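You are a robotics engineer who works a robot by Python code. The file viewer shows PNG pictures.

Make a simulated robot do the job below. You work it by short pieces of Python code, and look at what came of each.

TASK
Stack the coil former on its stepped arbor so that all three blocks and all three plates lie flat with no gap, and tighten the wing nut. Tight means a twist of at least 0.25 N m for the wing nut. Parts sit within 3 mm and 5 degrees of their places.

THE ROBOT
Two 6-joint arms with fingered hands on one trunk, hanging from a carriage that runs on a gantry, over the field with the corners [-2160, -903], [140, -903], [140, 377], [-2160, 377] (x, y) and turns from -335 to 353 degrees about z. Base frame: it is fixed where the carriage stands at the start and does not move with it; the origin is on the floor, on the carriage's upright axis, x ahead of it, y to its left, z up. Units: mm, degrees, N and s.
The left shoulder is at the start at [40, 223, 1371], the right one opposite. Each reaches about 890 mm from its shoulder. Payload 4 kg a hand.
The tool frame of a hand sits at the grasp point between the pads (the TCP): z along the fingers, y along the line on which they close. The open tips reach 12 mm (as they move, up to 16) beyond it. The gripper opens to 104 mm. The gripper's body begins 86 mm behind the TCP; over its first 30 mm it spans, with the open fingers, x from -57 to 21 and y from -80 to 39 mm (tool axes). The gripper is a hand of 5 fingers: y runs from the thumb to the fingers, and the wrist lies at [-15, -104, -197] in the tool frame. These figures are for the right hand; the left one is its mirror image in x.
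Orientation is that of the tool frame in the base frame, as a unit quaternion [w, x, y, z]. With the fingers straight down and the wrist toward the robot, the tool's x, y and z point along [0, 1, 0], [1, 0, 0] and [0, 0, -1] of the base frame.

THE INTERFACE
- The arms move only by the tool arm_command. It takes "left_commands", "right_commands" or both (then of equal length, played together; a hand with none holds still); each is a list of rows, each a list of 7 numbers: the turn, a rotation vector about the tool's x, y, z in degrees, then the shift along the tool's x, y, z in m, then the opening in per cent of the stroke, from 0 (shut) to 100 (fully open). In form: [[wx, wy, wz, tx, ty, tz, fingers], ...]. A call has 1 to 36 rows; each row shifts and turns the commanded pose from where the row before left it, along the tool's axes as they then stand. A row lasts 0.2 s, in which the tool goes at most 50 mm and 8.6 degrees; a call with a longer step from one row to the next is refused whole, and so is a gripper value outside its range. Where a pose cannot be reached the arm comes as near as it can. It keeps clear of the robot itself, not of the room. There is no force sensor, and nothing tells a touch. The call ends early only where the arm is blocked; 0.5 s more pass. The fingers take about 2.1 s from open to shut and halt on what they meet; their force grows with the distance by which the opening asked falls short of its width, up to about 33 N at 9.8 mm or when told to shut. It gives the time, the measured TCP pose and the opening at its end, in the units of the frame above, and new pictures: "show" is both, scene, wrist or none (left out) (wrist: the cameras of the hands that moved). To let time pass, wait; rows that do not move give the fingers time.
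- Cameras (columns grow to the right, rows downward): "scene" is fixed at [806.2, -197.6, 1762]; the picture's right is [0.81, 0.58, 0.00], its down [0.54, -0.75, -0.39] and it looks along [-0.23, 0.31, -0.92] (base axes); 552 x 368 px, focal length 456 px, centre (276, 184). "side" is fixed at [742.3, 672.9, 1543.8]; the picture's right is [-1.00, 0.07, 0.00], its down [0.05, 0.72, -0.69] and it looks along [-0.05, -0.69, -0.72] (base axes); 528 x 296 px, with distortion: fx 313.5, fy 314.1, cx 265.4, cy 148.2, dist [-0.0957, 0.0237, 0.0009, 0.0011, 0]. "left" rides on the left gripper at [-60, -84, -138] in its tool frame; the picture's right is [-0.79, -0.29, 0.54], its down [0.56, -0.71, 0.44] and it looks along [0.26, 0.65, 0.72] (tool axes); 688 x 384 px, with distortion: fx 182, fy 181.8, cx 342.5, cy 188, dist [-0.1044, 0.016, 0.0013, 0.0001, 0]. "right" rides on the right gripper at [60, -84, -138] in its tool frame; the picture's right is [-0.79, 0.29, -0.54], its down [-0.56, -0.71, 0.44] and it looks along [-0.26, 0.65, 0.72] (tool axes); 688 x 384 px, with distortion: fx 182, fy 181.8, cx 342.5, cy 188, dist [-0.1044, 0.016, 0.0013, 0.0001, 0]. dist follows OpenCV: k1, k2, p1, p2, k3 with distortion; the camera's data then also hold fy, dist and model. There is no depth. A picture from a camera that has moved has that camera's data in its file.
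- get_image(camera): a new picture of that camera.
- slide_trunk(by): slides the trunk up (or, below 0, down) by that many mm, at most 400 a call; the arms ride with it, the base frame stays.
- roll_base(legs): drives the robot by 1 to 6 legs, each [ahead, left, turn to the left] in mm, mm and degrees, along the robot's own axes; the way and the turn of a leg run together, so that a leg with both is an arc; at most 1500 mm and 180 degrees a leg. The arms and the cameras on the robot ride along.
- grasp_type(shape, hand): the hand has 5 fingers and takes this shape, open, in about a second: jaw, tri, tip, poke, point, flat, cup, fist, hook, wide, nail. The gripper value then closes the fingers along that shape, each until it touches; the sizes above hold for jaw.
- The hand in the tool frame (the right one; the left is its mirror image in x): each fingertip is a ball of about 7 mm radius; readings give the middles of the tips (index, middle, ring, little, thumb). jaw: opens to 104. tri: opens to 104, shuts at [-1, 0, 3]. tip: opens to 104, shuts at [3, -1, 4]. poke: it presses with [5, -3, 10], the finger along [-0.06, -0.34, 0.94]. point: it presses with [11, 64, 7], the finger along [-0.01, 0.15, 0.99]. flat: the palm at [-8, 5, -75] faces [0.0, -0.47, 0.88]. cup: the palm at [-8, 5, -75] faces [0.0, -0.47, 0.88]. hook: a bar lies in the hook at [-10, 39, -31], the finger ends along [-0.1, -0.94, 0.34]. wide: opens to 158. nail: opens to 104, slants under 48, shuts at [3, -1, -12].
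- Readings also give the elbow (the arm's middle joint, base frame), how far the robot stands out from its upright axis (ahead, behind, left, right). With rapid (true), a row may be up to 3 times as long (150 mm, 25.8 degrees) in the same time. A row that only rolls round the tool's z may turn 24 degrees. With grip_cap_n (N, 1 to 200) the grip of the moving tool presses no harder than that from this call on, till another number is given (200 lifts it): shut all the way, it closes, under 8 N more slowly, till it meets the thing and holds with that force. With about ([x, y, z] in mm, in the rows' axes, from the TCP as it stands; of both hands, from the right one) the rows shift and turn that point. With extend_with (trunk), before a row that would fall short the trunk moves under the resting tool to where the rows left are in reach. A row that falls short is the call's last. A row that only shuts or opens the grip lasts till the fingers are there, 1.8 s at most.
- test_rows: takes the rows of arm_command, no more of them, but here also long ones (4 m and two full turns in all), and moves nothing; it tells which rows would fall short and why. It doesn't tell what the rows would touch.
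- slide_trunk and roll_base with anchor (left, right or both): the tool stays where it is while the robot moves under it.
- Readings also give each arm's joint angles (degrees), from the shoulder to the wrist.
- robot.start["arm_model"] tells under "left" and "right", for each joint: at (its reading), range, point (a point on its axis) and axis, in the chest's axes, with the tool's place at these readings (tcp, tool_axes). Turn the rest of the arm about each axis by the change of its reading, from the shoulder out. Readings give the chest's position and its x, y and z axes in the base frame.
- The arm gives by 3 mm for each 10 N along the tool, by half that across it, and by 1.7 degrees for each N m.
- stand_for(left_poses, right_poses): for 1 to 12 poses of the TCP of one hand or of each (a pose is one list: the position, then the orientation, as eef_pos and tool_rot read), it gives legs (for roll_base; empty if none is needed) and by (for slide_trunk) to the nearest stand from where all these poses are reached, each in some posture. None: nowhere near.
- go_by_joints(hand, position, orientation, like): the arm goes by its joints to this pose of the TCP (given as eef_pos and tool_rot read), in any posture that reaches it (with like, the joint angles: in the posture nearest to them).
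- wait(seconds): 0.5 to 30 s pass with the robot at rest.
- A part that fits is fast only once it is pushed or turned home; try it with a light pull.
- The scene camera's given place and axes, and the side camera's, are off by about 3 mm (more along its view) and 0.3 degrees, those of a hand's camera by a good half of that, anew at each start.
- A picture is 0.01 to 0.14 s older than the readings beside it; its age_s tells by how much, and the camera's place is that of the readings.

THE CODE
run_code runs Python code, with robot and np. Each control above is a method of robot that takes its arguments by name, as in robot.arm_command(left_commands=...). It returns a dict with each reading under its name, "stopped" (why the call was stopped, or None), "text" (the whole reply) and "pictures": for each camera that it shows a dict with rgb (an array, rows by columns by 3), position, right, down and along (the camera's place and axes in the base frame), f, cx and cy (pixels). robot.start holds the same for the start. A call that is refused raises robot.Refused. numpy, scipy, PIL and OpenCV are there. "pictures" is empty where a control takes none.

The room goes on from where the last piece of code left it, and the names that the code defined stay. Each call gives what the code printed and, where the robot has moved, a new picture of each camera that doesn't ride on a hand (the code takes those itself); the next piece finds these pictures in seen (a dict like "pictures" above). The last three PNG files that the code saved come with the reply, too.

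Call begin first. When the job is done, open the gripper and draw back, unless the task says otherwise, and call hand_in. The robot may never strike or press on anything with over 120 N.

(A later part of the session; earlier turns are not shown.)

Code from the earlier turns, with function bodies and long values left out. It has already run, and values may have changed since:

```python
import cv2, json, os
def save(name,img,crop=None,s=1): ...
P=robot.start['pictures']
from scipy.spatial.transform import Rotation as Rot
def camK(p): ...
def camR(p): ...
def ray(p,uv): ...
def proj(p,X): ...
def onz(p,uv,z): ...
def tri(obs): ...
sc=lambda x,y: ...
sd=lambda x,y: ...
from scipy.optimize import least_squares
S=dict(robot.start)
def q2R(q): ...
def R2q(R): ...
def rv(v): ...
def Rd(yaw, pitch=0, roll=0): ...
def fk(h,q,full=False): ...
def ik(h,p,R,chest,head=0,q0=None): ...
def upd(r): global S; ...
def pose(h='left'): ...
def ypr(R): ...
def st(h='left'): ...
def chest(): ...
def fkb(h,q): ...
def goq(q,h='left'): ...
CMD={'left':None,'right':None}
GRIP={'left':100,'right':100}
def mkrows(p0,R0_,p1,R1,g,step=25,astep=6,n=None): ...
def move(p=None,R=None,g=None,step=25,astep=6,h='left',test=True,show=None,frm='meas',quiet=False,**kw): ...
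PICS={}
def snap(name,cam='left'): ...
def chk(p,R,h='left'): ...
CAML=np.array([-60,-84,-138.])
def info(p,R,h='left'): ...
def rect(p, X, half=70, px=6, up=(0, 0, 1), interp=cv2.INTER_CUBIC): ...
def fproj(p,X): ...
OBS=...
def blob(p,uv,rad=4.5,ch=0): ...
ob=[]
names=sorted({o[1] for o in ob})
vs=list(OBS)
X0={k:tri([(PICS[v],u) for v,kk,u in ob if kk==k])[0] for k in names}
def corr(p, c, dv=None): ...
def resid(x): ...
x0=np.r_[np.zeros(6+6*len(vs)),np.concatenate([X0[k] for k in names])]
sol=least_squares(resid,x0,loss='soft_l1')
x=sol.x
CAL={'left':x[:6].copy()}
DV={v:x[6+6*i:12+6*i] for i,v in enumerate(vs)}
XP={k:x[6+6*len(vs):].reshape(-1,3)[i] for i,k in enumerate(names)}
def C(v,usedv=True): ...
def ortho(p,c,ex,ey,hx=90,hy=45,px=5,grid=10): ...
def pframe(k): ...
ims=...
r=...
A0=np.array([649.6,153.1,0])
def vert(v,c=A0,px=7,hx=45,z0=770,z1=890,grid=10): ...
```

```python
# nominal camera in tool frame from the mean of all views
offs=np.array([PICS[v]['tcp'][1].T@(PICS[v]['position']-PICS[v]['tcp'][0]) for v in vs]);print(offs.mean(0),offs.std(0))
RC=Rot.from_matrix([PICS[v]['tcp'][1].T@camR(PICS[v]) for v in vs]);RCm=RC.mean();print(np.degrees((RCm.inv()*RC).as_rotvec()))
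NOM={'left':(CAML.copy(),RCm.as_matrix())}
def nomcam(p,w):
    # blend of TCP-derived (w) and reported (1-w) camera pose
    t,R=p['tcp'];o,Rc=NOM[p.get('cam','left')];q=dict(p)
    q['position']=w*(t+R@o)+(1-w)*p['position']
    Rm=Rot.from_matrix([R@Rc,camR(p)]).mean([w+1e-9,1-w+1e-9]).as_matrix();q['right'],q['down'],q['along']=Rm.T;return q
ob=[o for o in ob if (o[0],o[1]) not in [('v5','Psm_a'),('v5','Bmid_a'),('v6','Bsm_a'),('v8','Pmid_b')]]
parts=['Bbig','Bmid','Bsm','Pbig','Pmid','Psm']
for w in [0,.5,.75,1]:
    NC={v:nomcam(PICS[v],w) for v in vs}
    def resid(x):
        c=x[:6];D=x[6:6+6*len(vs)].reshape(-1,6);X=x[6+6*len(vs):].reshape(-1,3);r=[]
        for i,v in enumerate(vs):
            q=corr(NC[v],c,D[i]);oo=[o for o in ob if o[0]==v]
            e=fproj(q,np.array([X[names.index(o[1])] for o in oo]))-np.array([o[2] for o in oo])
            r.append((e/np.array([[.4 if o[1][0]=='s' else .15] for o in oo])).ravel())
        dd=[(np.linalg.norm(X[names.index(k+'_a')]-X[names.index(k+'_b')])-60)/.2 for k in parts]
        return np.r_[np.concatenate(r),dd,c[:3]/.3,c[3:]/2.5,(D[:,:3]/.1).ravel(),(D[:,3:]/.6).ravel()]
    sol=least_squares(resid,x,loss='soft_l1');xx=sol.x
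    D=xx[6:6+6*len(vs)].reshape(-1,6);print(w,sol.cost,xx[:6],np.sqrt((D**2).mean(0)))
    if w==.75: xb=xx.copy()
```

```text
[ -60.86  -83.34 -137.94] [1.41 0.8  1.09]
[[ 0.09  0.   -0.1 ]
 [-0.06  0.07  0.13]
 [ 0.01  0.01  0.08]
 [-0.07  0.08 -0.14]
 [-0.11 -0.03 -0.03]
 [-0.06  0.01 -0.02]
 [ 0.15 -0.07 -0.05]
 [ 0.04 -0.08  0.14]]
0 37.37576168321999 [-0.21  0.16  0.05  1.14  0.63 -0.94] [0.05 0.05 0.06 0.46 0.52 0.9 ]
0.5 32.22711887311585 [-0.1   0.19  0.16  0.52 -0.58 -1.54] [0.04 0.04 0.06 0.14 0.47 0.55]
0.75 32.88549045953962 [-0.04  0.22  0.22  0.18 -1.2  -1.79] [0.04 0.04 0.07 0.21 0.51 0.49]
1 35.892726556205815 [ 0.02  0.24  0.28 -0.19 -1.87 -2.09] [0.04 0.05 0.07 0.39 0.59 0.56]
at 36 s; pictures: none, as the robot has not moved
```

```python
W=0.6
NC={v:nomcam(PICS[v],W) for v in vs}
sol=least_squares(resid,x,loss='soft_l1');x=sol.x
CAL['left']=x[:6].copy();DV={v:x[6+6*i:12+6*i] for i,v in enumerate(vs)}
XP={k:x[6+6*len(vs):].reshape(-1,3)[i] for i,k in enumerate(names)}
print(CAL)
def C(v,usedv=True):
    p=PICS[v];return corr(nomcam(p,W),CAL[p.get('cam','left')],DV.get(v) if usedv else None)
DIM={'Bbig':[140,50,24,21],'Bmid':[124,42,20,21],'Bsm':[106,34,16,21],'Pbig':[152,58,22,4.5],'Pmid':[133,51,18,4.5],'Psm':[116,43,14,4.5]}
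def model(dim,dsm=7.):
    L,Wd,D,T=dim[:4];r=Wd/2;a=L/2-r;Pn=[]
    for s in (1,-1):
        for xx in np.linspace(-a,a,25): Pn.append([xx,s*r,0,0,s,0,0])
        for t in np.radians(np.linspace(-84,84,21)): Pn.append([s*(a+r*np.cos(t)),r*np.sin(t),0,s*np.cos(t),np.sin(t),0,0])
    for t in np.radians(np.arange(0,360,15)): Pn.append([D/2*np.cos(t),D/2*np.sin(t),0,-np.cos(t),-np.sin(t),0,1])
    for s in (1,-1):
        for t in np.radians(np.arange(0,360,30)): Pn.append([s*30+dsm/2*np.cos(t),dsm/2*np.sin(t),0,-np.cos(t),-np.sin(t),0,2])
    return np.array(Pn)
def mpts(dim,c,R,cam,dsm=7.,near=None):
    M=model(dim,dsm);Pw=M[:,:3]@R.T+c;N=M[:,3:6]@R.T
    if near is None: near=(((cam['position']-Pw)*N).sum(1)>0)&(M[:,6]==0)
    Pw=Pw-near[:,None]*dim[3]*R[:,2]
    return Pw,N,M[:,6],near
def samp(img,uv):
    sh=uv.shape[:-1];m=uv.reshape(-1,1,2).astype(np.float32)
    return cv2.remap(img,m[...,0],m[...,1],cv2.INTER_CUBIC,borderMode=cv2.BORDER_REPLICATE).reshape(sh+(-1,))
def ispart(col,k):
    r,g,b=col[...,0],col[...,1],col[...,2]
    if k[0]=='B': return (r>b*1.35)&(g>r*.68)&(r>70)
    return (r>g*1.35)&(r>45)&(g>b*1.02)
def findedges(k,dim,c,R,cam,rng=2.5,mask=None):
    Pw,N,ty,near=mpts(dim,c,R,cam);uv=fproj(cam,Pw)
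    tn=fproj(cam,Pw+0.3*np.cross(R[:,2],N))-uv;tn/=np.linalg.norm(tn,axis=1)[:,None]
    n=np.c_[-tn[:,1],tn[:,0]];n*=np.sign(((fproj(cam,Pw+.3*N)-uv)*n).sum(1))[:,None]
    s=np.arange(-rng-2.5,rng+2.51,.25);img=cam['rgb'].astype(np.float32)
    pr=sum(samp(img,uv[:,None]+s[None,:,None]*n[:,None]+t*tn[:,None]) for t in(-.6,0,.6))/3
    ch=pr[...,0]
    if k[0]=='P': ch=np.where((ty==0)[:,None],pr[...,0]-pr[...,1],pr[...,0])
    else: ch=np.where((ty==0)[:,None],pr[...,0]-pr[...,2],pr[...,0])
    g=(ch[:,:-4]-ch[:,4:]);sg=s[2:-2];g=g*(np.abs(sg)<=rng+.3)
    i=g.argmax(1);off=np.zeros(len(uv));ok=np.zeros(len(uv),bool);H,Wd=img.shape[:2]
    for j in range(len(uv)):
        a=i[j]
        if abs(sg[a])>rng or g[j,a]<7: continue
        lo,hi=max(a-4,0),a+5;w=np.clip(g[j,lo:hi]-.5*g[j,a],0,None);off[j]=(w*sg[lo:hi]).sum()/w.sum()
        ok[j]=ispart(pr[j,max(a+2-7,0)],k) and 2<uv[j,0]<Wd-3 and 2<uv[j,1]<H-3
        if ok[j] and ty[j]==0:
            o=pr[j,min(a+2+7,len(s)-1)]
            if o.min()>115 and o[0]<o[2]*1.25: ok[j]=False  # finger pad
        if ok[j] and mask is not None: ok[j]=not mask[int(uv[j,1]),int(uv[j,0])]
    return uv+off[:,None]*n,n,ok,near,ty
def fitpart(k,cams,c,R,fitdim=False,rngs=(3,2,1.5),prior=None,mask=None,verbose=True):
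    dim=np.array(DIM[k],float);dsm=7.;c=np.array(c,float);c00,R00=c.copy(),R.copy()
    for rng in rngs:
        E=[findedges(k,dim,c,R,cam,rng,mask) for cam in cams]
        def f(x):
            d=dim+x[7:11] if fitdim else dim;out=[];Rn=R@rv(x[3:6])
            for cam,(e,n,ok,near,ty) in zip(cams,E):
                Pw=mpts(d,c+x[:3],Rn,cam,7+x[6],near)[0]
                out.append((((fproj(cam,Pw)-e)*n).sum(1))[ok]/.25)
            out.append([x[6]/.5])
            if prior is not None: out.append(np.r_[(c+x[:3]-c00),np.degrees(Rot.from_matrix(R00.T@Rn).as_rotvec())]/prior)
            return np.concatenate(out)
        s=least_squares(f,np.zeros(11 if fitdim else 7),loss='cauchy')
        c=c+s.x[:3];R=R@rv(s.x[3:6])
        if fitdim: dim=dim+s.x[7:11]
    sd=np.sqrt(np.diag(np.linalg.pinv(s.jac.T@s.jac)))
    if verbose: print(k,'c',c,'yaw %.2f'%np.degrees(np.arctan2(R[1,0],R[0,0])),'n',R[:,2].round(3).tolist(),'dim',dim,'dsm %.1f'%(7+s.x[6]),'N',[int(e[2].sum()) for e in E],'medres %.2f'%(np.median(np.abs(s.fun))*.25),'sd',sd[:6])
    return c,R,dim,E
def frameR(ex,ey): return np.array([ex,ey,np.cross(ex,ey)]).T
VW={'Bbig':['v2','v4','v5','v6','v7','v8'],'Bmid':['v1','v2','v4','v7','v8'],'Bsm':['v1','v2','v3','v4','v7','v8'],'Pbig':['v1','v3','v4','v6','v8'],'Pmid':['v6','v7','v8'],'Psm':['v1','v2','v3','v4','v7','v8']}
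PP={};FD={}
for k in parts:
    c,ex,ey=pframe(k)
    c,R,dim,E=fitpart(k,[C(v) for v in VW[k]],c,frameR(ex,ey),True);PP[k]=(c,R);FD[k]=dim
```

```text
{'left': array([-0.07,  0.2 ,  0.18,  0.39, -0.82, -1.64])}
Bbig c [820.01  73.24 789.26] yaw 0.03 n [-0.006, 0.011, 1.0] dim [140.35  48.69  23.25  19.64] dsm 5.9 N [140, 136, 115, 129, 133, 140] medres 0.15 sd [0.05 0.05 0.07 0.18 0.08 0.07]
Bmid c [819.78 -62.57 789.31] yaw 0.05 n [-0.006, 0.031, 0.999] dim [122.54  40.97  18.93  19.65] dsm 6.2 N [133, 140, 130, 140, 140] medres 0.13 sd [0.09 0.1  0.13 0.32 0.14 0.12]
Bsm c [706.88 -30.46 780.69] yaw 83.55 n [-0.005, 0.004, 1.0] dim [104.65  34.12  15.35  20.03] dsm 5.8 N [140, 140, 131, 109, 138, 140] medres 0.16 sd [0.04 0.06 0.1  0.3  0.12 0.07]
Pbig c [853.72 192.84 777.72] yaw -16.14 n [0.029, 0.137, 0.99] dim [150.62  59.16  21.35   2.14] dsm 5.9 N [140, 140, 99, 125, 138] medres 0.20 sd [0.06 0.04 0.1  0.23 0.1  0.07]
Pmid c [753.56 288.24 777.44] yaw 2.77 n [-0.187, -0.005, 0.982] dim [133.1   51.54  17.81   2.1 ] dsm 5.9 N [139, 132, 113] medres 0.17 sd [0.05 0.03 0.13 0.48 0.15 0.06]
Psm c [602.44  47.57 773.74] yaw 26.53 n [-0.107, -0.127, 0.986] dim [115.44  43.61  13.45   3.27] dsm 6.0 N [112, 112, 113, 114, 112, 112] medres 0.15 sd [0.04 0.04 0.08 0.29 0.11 0.06]
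at 36 s; pictures: none, as the robot has not moved
```

```python
for k in parts: DIM[k][:3]=list(np.round(FD[k][:3],1));DIM[k][3]=20 if k[0]=='B' else 3.5
h2=lambda u:(np.array(u)+.5)/2-.5
tiles=[];VR={}
for v in ['v1','v2','v3','v5','v6','v7','v8']:
    im,q=rect(C(v),(649.5,140,872),26,7);VR[v]=q;tiles.append(im)
tiles.append(np.zeros_like(tiles[0]))
save('a.png',np.vstack([np.hstack(tiles[:4]),np.hstack(tiles[4:])]))
for k in names:
    if k[0]=='s':print(k,XP[k])
```

```text
scr1 [609.76 248.22 771.29]
scr2 [690.22 248.17 772.27]
scr3 [689.58  57.38 771.51]
at 36 s; pictures: a.png
```

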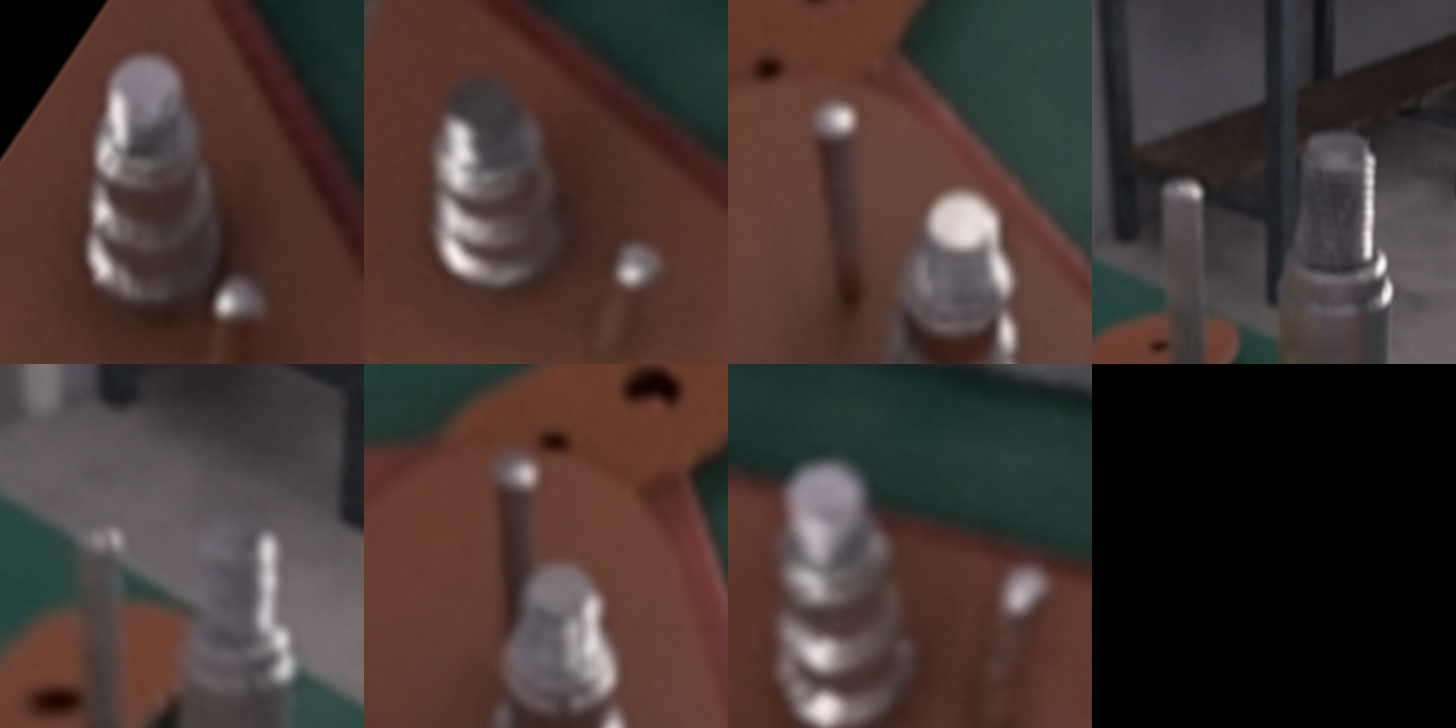

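```python
order=['v1','v2','v3','v5','v6','v7','v8'];n=364
def tl(v,uv):
    i=order.index(v);return (uv[0]-n*(i%4),uv[1]-n*(i//4))
tip={'v1':(146,88),'v2':(483,108),'v3':(964,221),'v5':(1338,148),'v6':(237,532),'v7':(561,592),'v8':(826,495)}
pin={'v1':(239,298),'v2':(636,264),'v3':(834,119),'v5':(1182,190),'v6':(101,538),'v7':(516,468),'v8':(1025,586)}
TIP,e=tri([(VR[v],tl(v,u)) for v,u in tip.items()]);print(TIP,np.array(e)/7)
PIN,e=tri([(VR[v],tl(v,u)) for v,u in pin.items()]);print(PIN,np.array(e)/7)
A0=np.array([TIP[0],TIP[1],0])
def circ(c,r,n=40):
    t=np.linspace(0,2*np.pi,n);return np.c_[c[0]+r*np.cos(t),c[1]+r*np.sin(t),np.full(n,c[2])]
def drawp(im,q,X,col=(0,255,0),dots=True):
    for u in fproj(q,np.array(X,float).reshape(-1,3)): cv2.circle(im,(int(round(u[0]*8)),int(round(u[1]*8))),8,col,-1,cv2.LINE_AA,3)
ZB=785.5
ims=[]
for v in ['v5','v6']:
    im,q=rect(C(v),(650,145,830),55,7);im=im.copy()
    for z,d in [(0,23),(20,23),(24,21),(44,19),(48,17),(68,15),(72,13)]: drawp(im,q,circ((TIP[0],TIP[1],ZB+z),d/2,24))
    drawp(im,q,circ(TIP,5,16));drawp(im,q,circ(PIN,2.5,10));drawp(im,q,circ((PIN[0],PIN[1],ZB),2.5,10))
    ims.append(im)
save('a.png',np.hstack(ims))
save('b.png',np.vstack([np.hstack([ortho(C(v),(TIP[0],TIP[1],ZB),(0,1,0),(-1,0,0),110,55,3.4) for v in vv]) for vv in (['v7','v8'],['v6','v2'])]))
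```

```text
[650.11 152.09 879.99] [[ 0.13 -0.04]
 [-0.01 -0.06]
 [-0.41  0.1 ]
 [ 0.31  0.2 ]
 [ 0.19 -0.33]
 [ 0.06  0.01]
 [ 0.13  0.19]]
[650.17 122.58 866.19] [[ 0.17 -0.31]
 [ 0.4   0.17]
 [ 0.19  0.03]
 [ 0.39 -0.01]
 [-0.16 -0.14]
 [-0.1   0.2 ]
 [ 0.13  0.24]]
at 36 s; pictures: a.png, b.png
```

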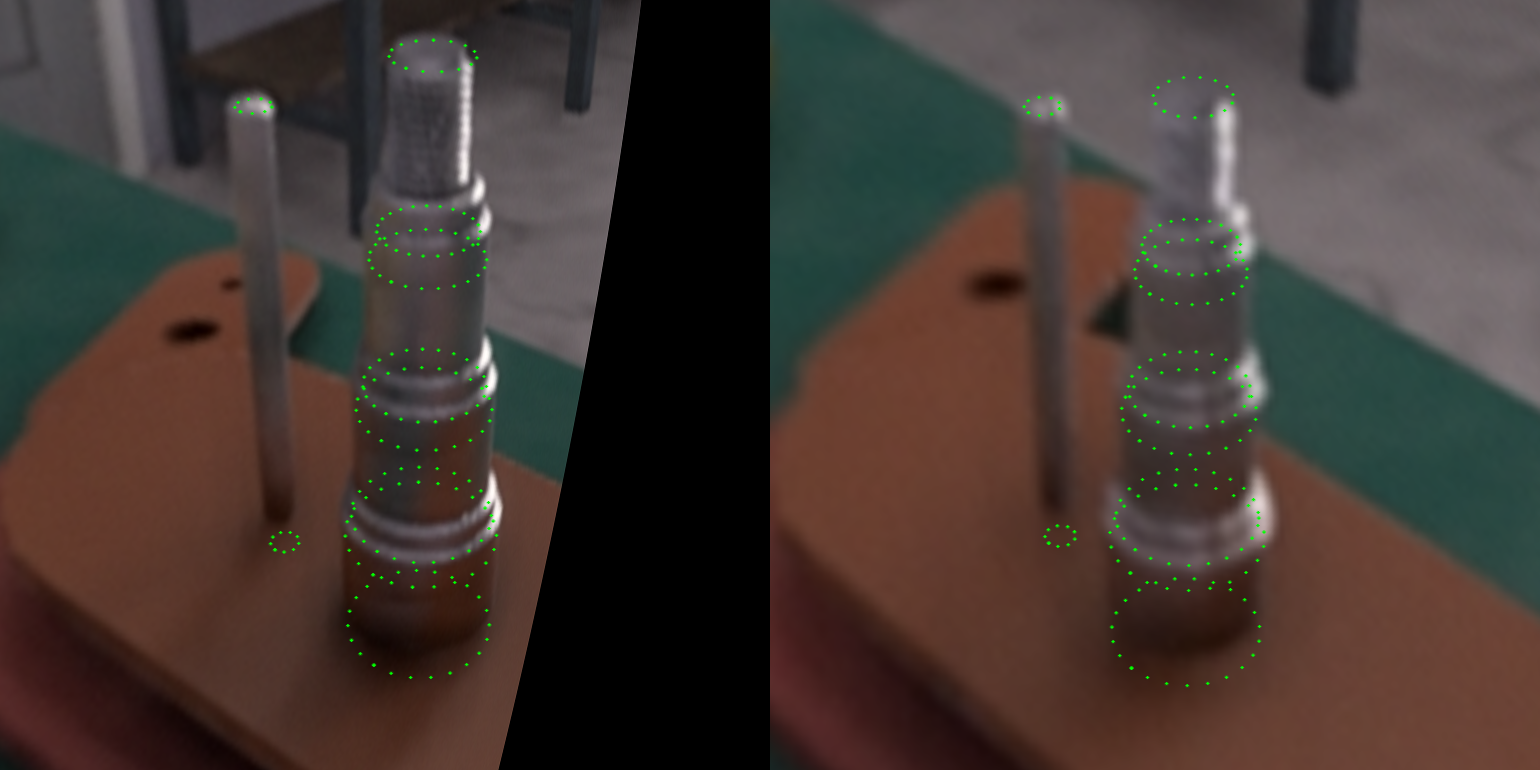

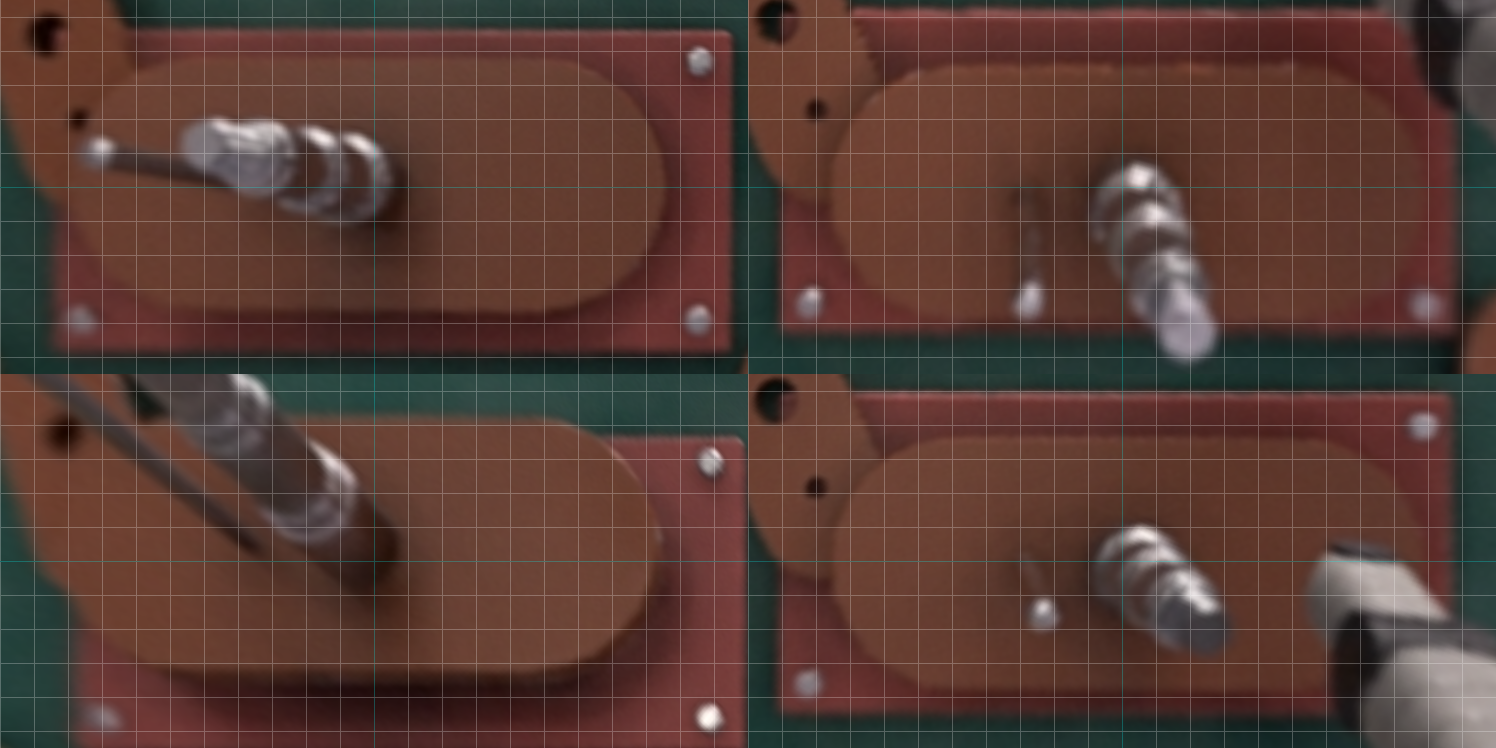

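```python
ZB=791.;ARB=np.array([650.1,152.3])
move((760,60,930),Rd(-60),frm='cmd')
def grip(g,h='left',n=1,quiet=False,**kw):
    GRIP[h]=g
    r=upd(robot.arm_command(**{h+'_commands':[[0,0,0,0,0,0,g]]*n},**kw))
    if not quiet: print(g,'open',S[h+'_opening'],S[h+'_fingertips'],S[h+'_eef_pos'],S['stopped'])
    return r
for g in [70,48,32]: grip(g)
grip(48);p=snap('j48');save('a.png',p['rgb'],(200,80,600,384),3)
upd(robot.grasp_type(shape='tri',hand='left'));print(S['left_fingertips'])
for g in [70,56,48,32,10]: grip(g)
grip(48);p=snap('t48');save('b.png',p['rgb'],(200,80,600,384),3)
```

```text
t 39.3 left [757.5  60.  931.8] yaw,zx,zy [-60.09  -0.25   0.05] open 103.8 q [16.0, 22.0, 0.0, 107.3, 29.8, -85.2, -6.5] stop None
70 open 72.7 [[-10.5, 43.6, 3.9], [10.3, 43.9, 4.2], [30.0, 43.6, -0.5], [52.1, 44.0, -12.9], [0.5, -43.3, 2.4]] [757.7, 59.9, 931.9] None
48 open 49.6 [[-7.8, 32.3, 4.1], [10.1, 32.7, 4.0], [29.3, 32.2, 0.1], [49.8, 33.1, -12.1], [-0.2, -32.3, 2.8]] [757.7, 59.9, 931.9] None
32 open 33.7 [[-8.0, 22.1, 3.9], [10.6, 23.5, 4.2], [28.4, 24.6, 0.3], [47.8, 25.8, -11.9], [-0.2, -24.0, 1.7]] [757.7, 59.9, 931.9] None
48 open 48.8 [[-7.6, 32.4, 3.6], [9.7, 32.1, 4.1], [29.3, 31.9, 0.2], [49.9, 31.6, -12.3], [-0.1, -33.4, 2.4]] [757.7, 59.9, 931.9] None
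[[-10.8, 58.0, 2.9], [11.4, 58.3, 4.0], [25.6, -6.4, -52.9], [41.7, -10.5, -58.8], [-0.4, -59.1, 1.6]]
70 open 72.4 [[-9.0, 43.1, 3.8], [9.9, 42.7, 4.4], [26.0, -7.5, -55.2], [41.6, -10.2, -62.4], [-0.2, -43.3, 3.4]] [757.7, 59.9, 931.9] None
56 open 57.1 [[-9.0, 35.7, 3.7], [9.9, 36.2, 4.8], [26.0, -7.5, -55.2], [41.6, -10.2, -62.4], [0.2, -36.4, 3.1]] [757.7, 59.9, 931.9] None
48 open 48.4 [[-8.0, 32.0, 4.6], [10.5, 31.6, 4.0], [26.0, -7.5, -55.2], [41.6, -10.2, -62.4], [0.2, -31.3, 3.1]] [757.7, 59.9, 931.9] None
32 open 33.4 [[-7.7, 24.5, 4.4], [9.8, 24.5, 4.6], [26.0, -7.5, -55.2], [41.6, -10.2, -62.4], [-0.2, -23.7, 3.5]] [757.7, 59.9, 931.9] None
10 open 11.3 [[-7.2, 13.0, 4.6], [9.7, 12.2, 3.1], [26.0, -7.5, -55.2], [41.6, -10.2, -62.4], [0.6, -11.6, 2.9]] [757.7, 59.9, 931.9] None
48 open 48.5 [[-8.6, 32.0, 4.9], [9.9, 31.8, 3.1], [26.0, -7.5, -55.2], [41.6, -10.2, -62.4], [-0.8, -33.0, 3.0]] [757.7, 59.9, 931.9] None
at 52 s; pictures: scene, side, a.png, b.png
```

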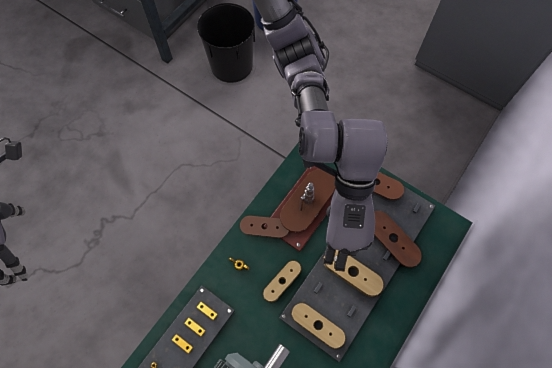

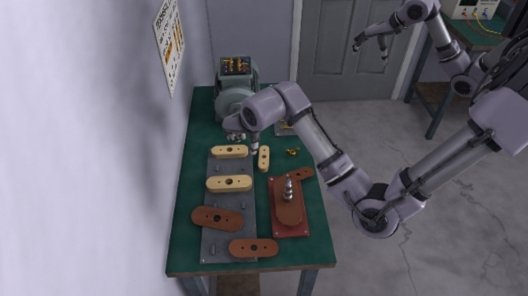

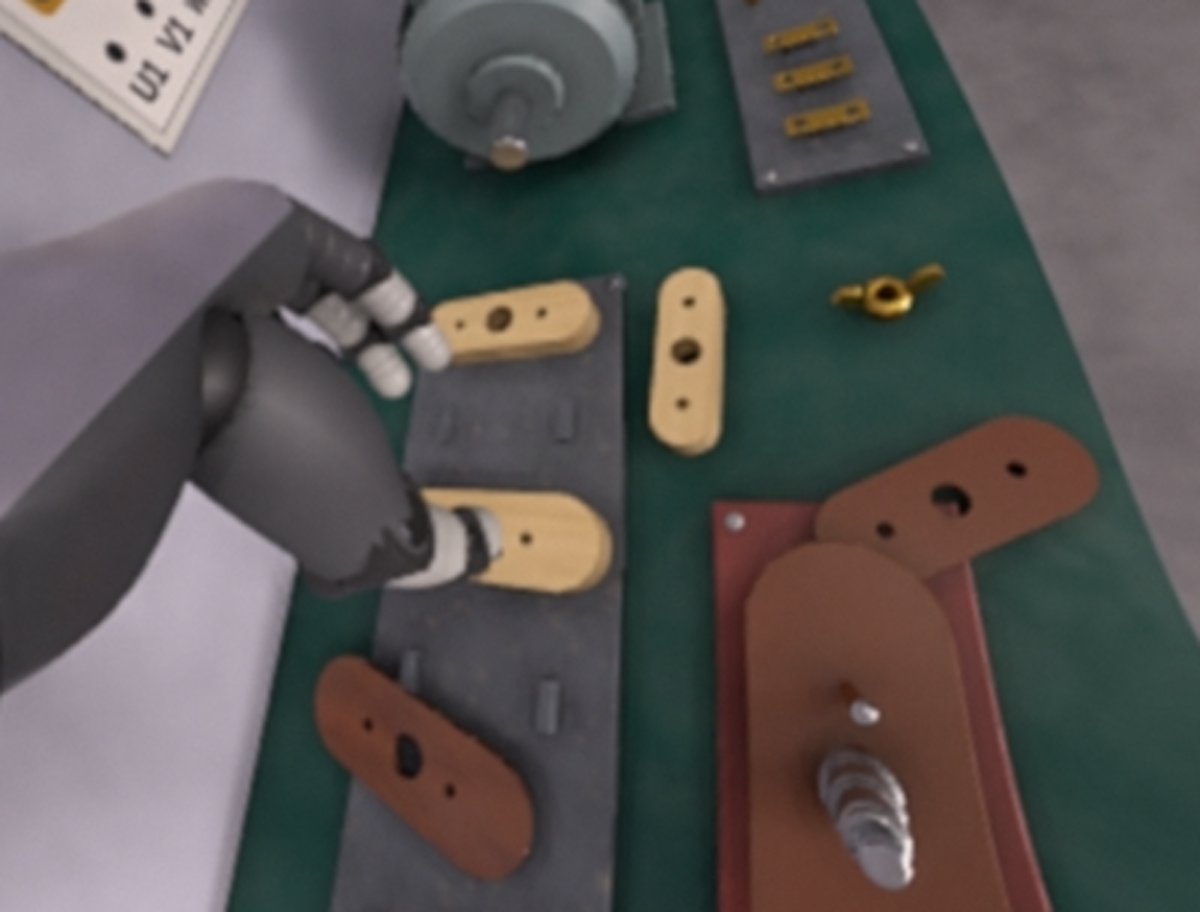

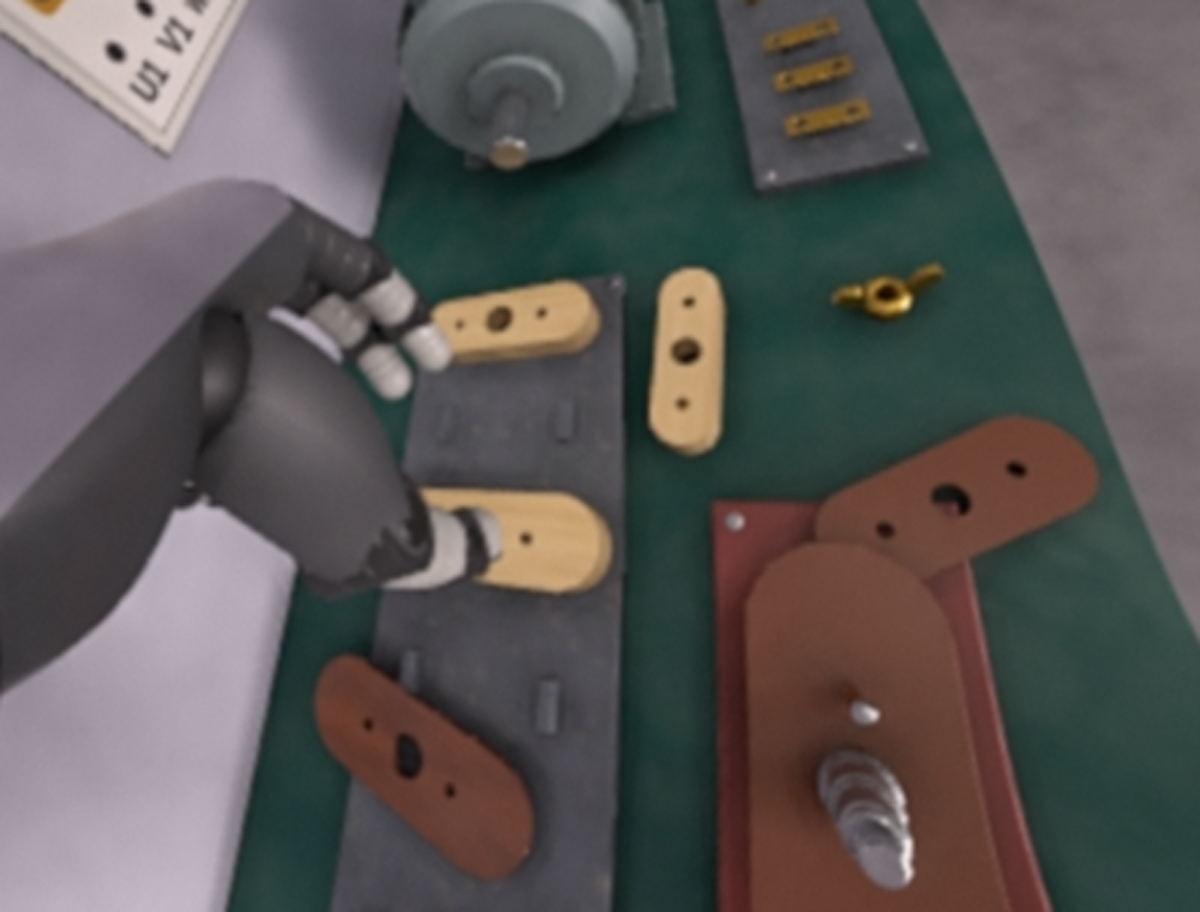

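```python
def meas(name='m',h='left'):
    # blended TCP pose from the readings and the camera's data
    upd(robot.wait(seconds=0.5));p=snap(name,h);p['cam']=h;q=nomcam(p,W);o,Rc=NOM[h]
    R=camR(q)@Rc.T;R=Rot.from_matrix(R).as_matrix();return q['position']-R@o,R
def camtool(p):
    # the picture's camera, in the tool frame
    h=p.get('cam','left');o,Rc=NOM[h];q=dict(p);q['position']=o.copy();q['right'],q['down'],q['along']=Rc.T;return corr(q,CAL[h])
def goto(p,R,name='m',tol=0.8,tries=2,h='left',**kw):
    p=np.array(p,float);move(p,R,frm='cmd',quiet=True,h=h,**kw)
    for i in range(tries+1):
        t,Rm=meas(name,h);e=p-t;ea=np.degrees(Rot.from_matrix(R@Rm.T).as_rotvec())
        if (np.abs(e).max()<tol and np.abs(ea).max()<.3) or i==tries or S['stopped']: break
        CMD[h]=(t,Rm);move(p,R,frm='cmd',quiet=True,h=h)
    print('goto',p,'err',e,ea,'q',S[h+'_joint angles'],S['stopped']);return t,Rm
def overlay(k,c,R,q,im,col=(0,255,0)):
    M=model(DIM[k],6.4);drawp(im,q,M[:,:3]@R.T+c,col)
def handview(name,k=None,cR=None,ctr=(-15,0,0),half=75,px=6):
    q0=camtool(PICS[name]);im,q=rect(q0,ctr,half,px,up=(0,0,-1));im=im.copy()
    if k: overlay(k,*cR,q,im)
    return im,q
grip(72,quiet=True)
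k='Bbig';c,Rp=PP[k];Rg=Rd(-90);pg=c+Rg@np.array([15,0,5.])
info(pg,Rg)
move(pg+[0,0,110],Rg,frm='cmd')
t,Rm=goto(pg+[0,0,35],Rg,'h')
c2,R2,_,E=fitpart(k,[C('h')],c,Rp,prior=[2,2,1,.5,.5,1]);print(c2-c)
im,q=handview('h',k,(Rm.T@(c2-t),Rm.T@R2),(-15,0,30));save('a.png',im)
```

```text
q [ 32.87  23.9    0.    54.57  52.71 -71.69 -64.26] 0.0 43.3 elbow [ 553.51  283.74 1044.83] wrist [850.09 177.68 981.5 ] cam [775.01 157.24 922.26]
t 54.9 left [831.4  72.1 897. ] yaw,zx,zy [-90.    -0.57  -0.  ] open 73.7 q [30.8, 29.1, 0.0, 76.3, 55.0, -84.8, -48.4] stop None
goto [835.01  73.24 819.26] err [ 0.61 -0.1   1.14] [-0.24 -0.02 -0.25] q [31.4, 25.2, 0.0, 62.7, 52.4, -75.9, -58.5] None
Bbig c [821.93  73.31 789.26] yaw -1.83 n [-0.007, 0.01, 1.0] dim [140.4  48.7  23.3  20. ] dsm 7.2 N [11] medres 0.15 sd [0.59 0.58 0.87 0.49 0.5  0.45]
[1.92 0.07 0.  ]
at 58 s; pictures: scene, side, a.png
```

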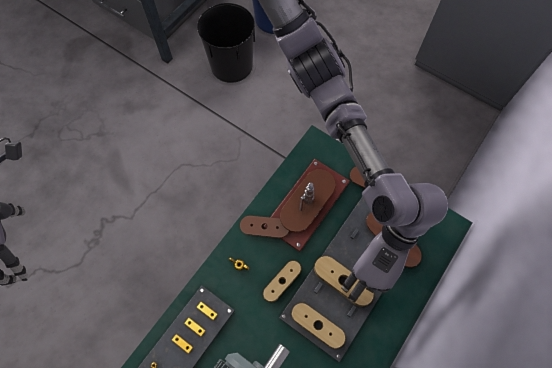

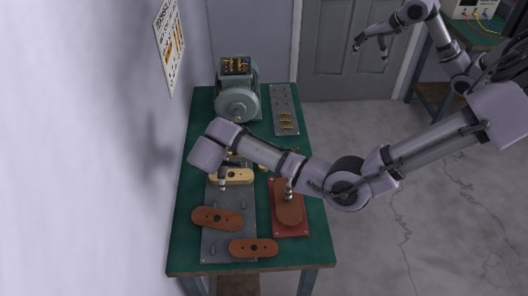

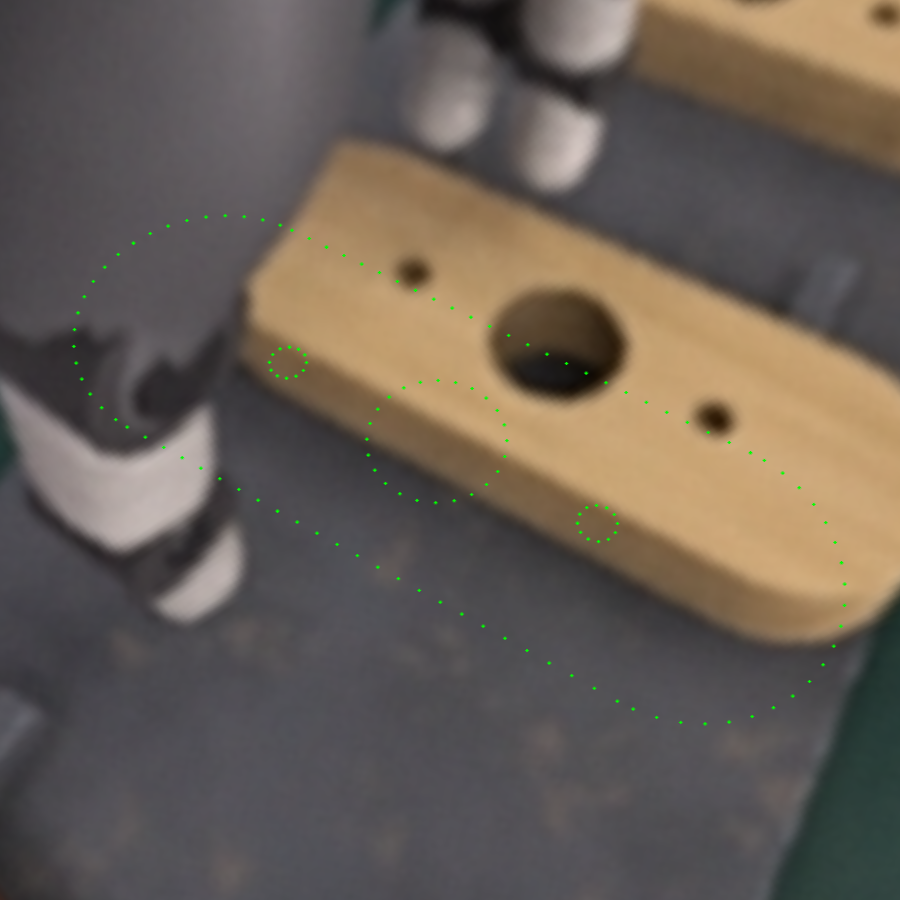

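```python
save('a.png',np.hstack([cv2.resize(P['scene']['rgb'][150:368,220:450],None,fx=3,fy=3,interpolation=cv2.INTER_CUBIC),cv2.resize(seen['scene']['rgb'][150:368,220:450],None,fx=3,fy=3,interpolation=cv2.INTER_CUBIC)]))
def seedpose(q,ua,ub,z):
    a=onz(q,ua,z);b=onz(q,ub,z);d=b-a;L=np.linalg.norm(d);ex=d/L;ey=np.cross([0,0,1],ex);print('spacing',L);return (a+b)/2,frameR(ex,ey)
qq=rect(camtool(PICS['h']),(-15,0,30),75,6,up=(0,0,-1))[1]
def tool2world(q,t,R):
    o=dict(q);o['position']=t+R@q['position']
    for a in('right','down','along'): o[a]=R@q[a]
    return o
c,Rp=seedpose(tool2world(qq,t,Rm),(714,418),(413,272),789.3)
c2,R2,_,E=fitpart(k,[C('h')],c,Rp,prior=[3,3,1,.5,.5,2])
im,q=handview('h',k,(Rm.T@(c2-t),Rm.T@R2),(-25,15,30),85,5);save('b.png',im)
save('c.png',PICS['h']['rgb'],None,2)
```

```text
spacing 59.64861201896851
Bbig c [813.11  45.44 788.23] yaw -2.31 n [0.012, 0.006, 1.0] dim [140.4  48.7  23.3  20. ] dsm 5.7 N [127] medres 0.13 sd [0.09 0.15 0.24 0.35 0.32 0.2 ]
at 58 s; pictures: a.png, b.png, c.png
```

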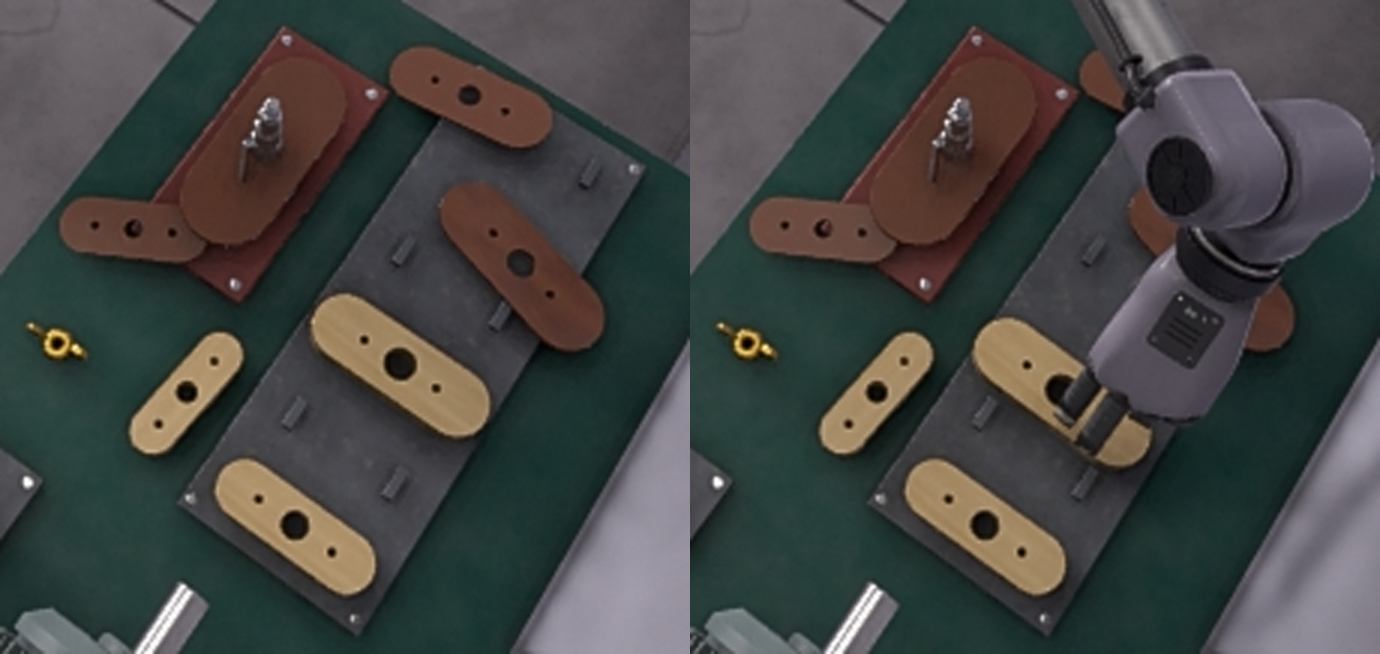

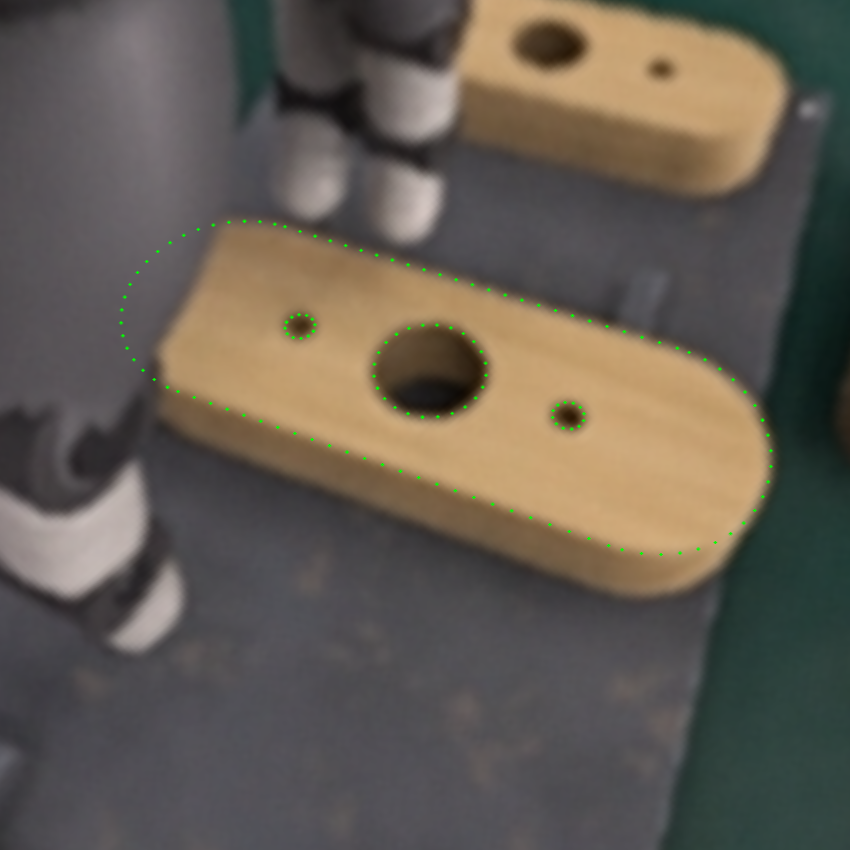

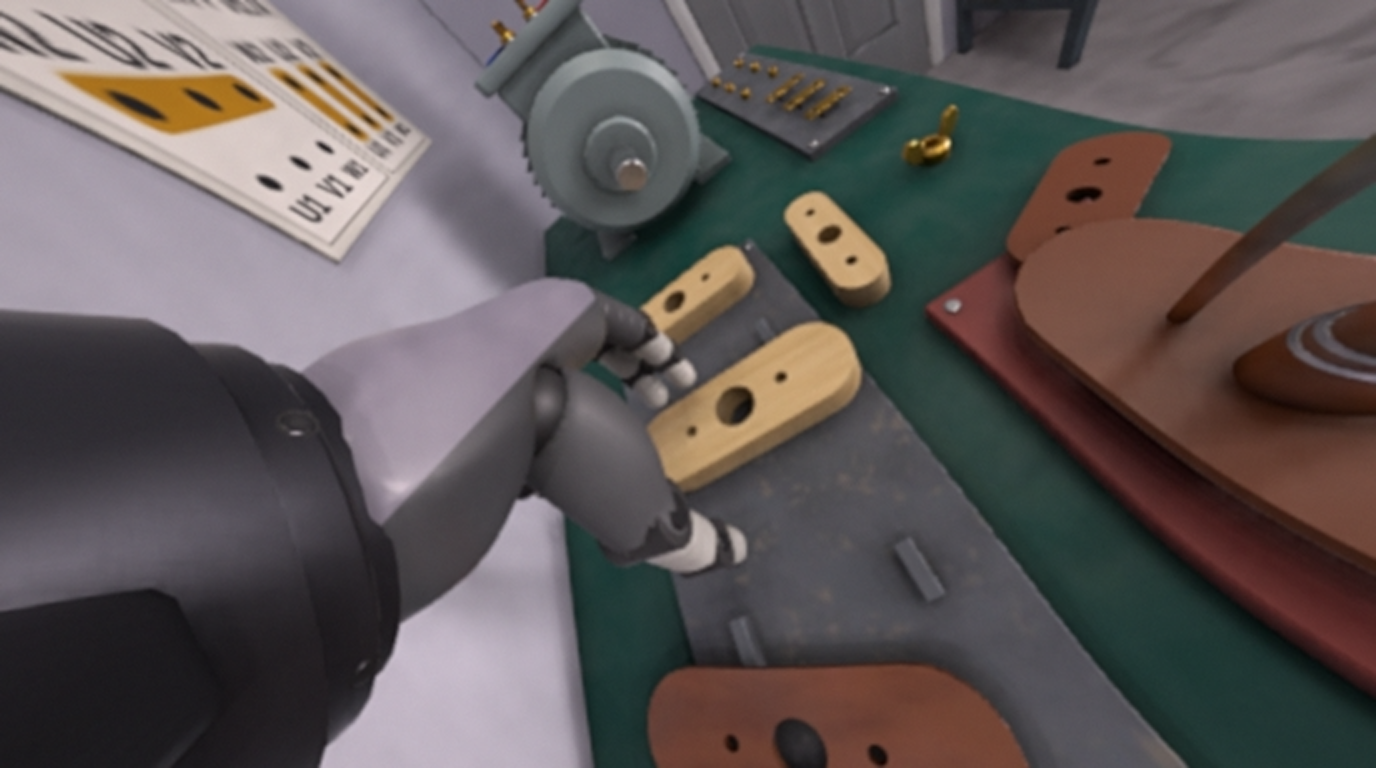

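```python
PP[k]=(c2,R2)
def yawof(R): return np.degrees(np.arctan2(R[1,0],R[0,0]))
c,Rp=PP[k];Rg=Rd(yawof(Rp)-90);pg=c+Rg@np.array([15,0,5.])
t,Rm=goto(pg+[0,0,28],Rg,'h',tries=1)
c2,R2,_,E=fitpart(k,[C('h')],c,Rp,prior=[3,3,1,.5,.5,2])
print('in tool',Rm.T@(c2-t))
im,q=handview('h',k,(Rm.T@(c2-t),Rm.T@R2),(-15,0,25),85,5);save('a.png',im)
```

```text
goto [828.1   44.84 811.23] err [ 0.83 -1.29  0.7 ] [ 0.22  0.21 -0.21] q [33.9, 22.0, 0.0, 58.9, 50.2, -75.4, -61.5] None
Bbig c [813.64  45.43 788.46] yaw -1.90 n [-0.002, 0.008, 1.0] dim [140.4  48.7  23.3  20. ] dsm 6.0 N [113] medres 0.11 sd [0.09 0.14 0.25 0.29 0.35 0.2 ]
in tool [-13.67   1.12  22.02]
at 61 s; pictures: scene, side, a.png
```

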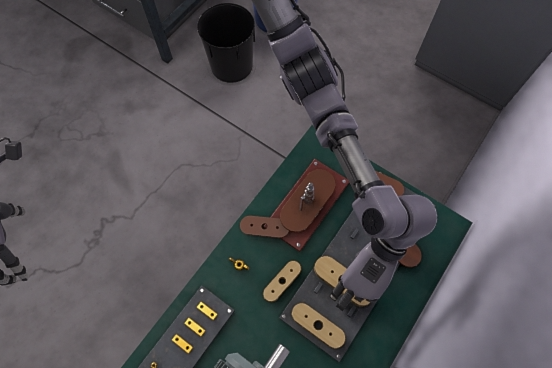

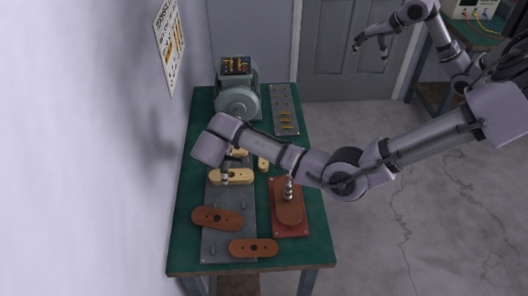

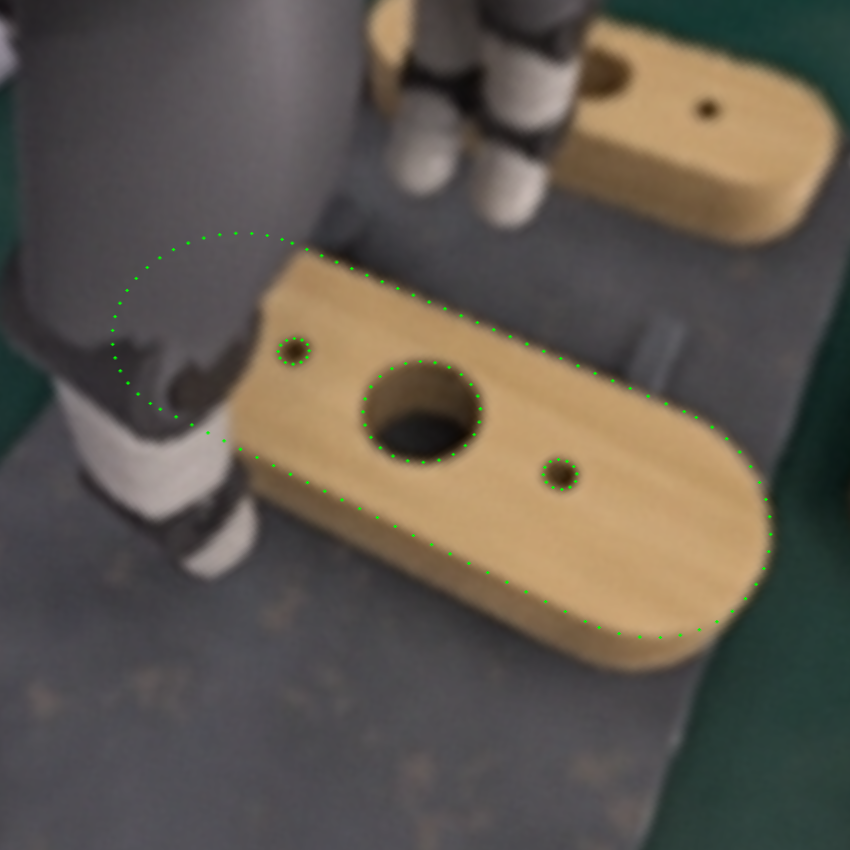

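```python
def rel(d,w=(0,0,0),h='left',step=10,tool=False,**kw):
    p,R=CMD[h];d=np.array(d,float)
    return move(p+(R@d if tool else d),(R@rv(w) if tool else rv(w)@R),frm='cmd',step=step,h=h,**kw)
def inhand(k,name,c,R,prior=[3,3,3,4,4,3],rngs=(4,2.5,1.5)):
    c2,R2,_,E=fitpart(k,[camtool(PICS[name])],c,R,prior=prior,rngs=rngs);return c2,R2
RT=np.diag([1.,-1,-1])
rel((0.5,1,27),tool=True)
grip(0,grip_cap_n=25)
t,Rm=meas('g');IH=inhand(k,'g',(-14,0,-5),RT)
rel((0,0,30))
t,Rm=meas('g2');IH=inhand(k,'g2',*IH);print(S['left_opening'],S['left_fingertips'])
save('a.png',np.hstack([handview('g',k,IH,px=5)[0],handview('g2',k,IH,px=5)[0]]))
```

```text
t 61.8 left [828.3  44.6 782.7] yaw,zx,zy [-92.06   0.22  -0.35] open 73.7 q [35.7, 20.9, 0.0, 51.4, 50.4, -71.5, -66.2] stop None
0 open 42.4 [[-7.5, 27.3, 3.8], [9.9, 26.3, 3.1], [26.1, -7.3, -57.8], [42.7, -10.3, -64.0], [1.5, -30.7, 2.9]] [827.1, 46.3, 782.6] None
Bbig c [-13.62  -0.85  -5.47] yaw -0.43 n [0.002, -0.005, -1.0] dim [140.4  48.7  23.3  20. ] dsm 6.2 N [97] medres 0.12 sd [0.08 0.16 0.27 0.34 0.33 0.23]
t 65.1 left [827.9  49.3 811.9] yaw,zx,zy [-92.06   0.22  -0.23] open 37.8 q [33.9, 22.2, 0.0, 59.1, 50.4, -75.5, -61.4] stop None
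Bbig c [-13.98  -1.03  -5.37] yaw -0.74 n [-0.002, -0.011, -1.0] dim [140.4  48.7  23.3  20. ] dsm 6.3 N [97] medres 0.15 sd [0.09 0.16 0.26 0.32 0.36 0.24]
37.8 [[-7.5, 27.3, 3.8], [10.6, 25.7, 2.9], [27.3, -5.1, -66.5], [43.4, -8.0, -69.3], [1.6, -29.4, 2.7]]
at 66 s; pictures: scene, side, a.png
```

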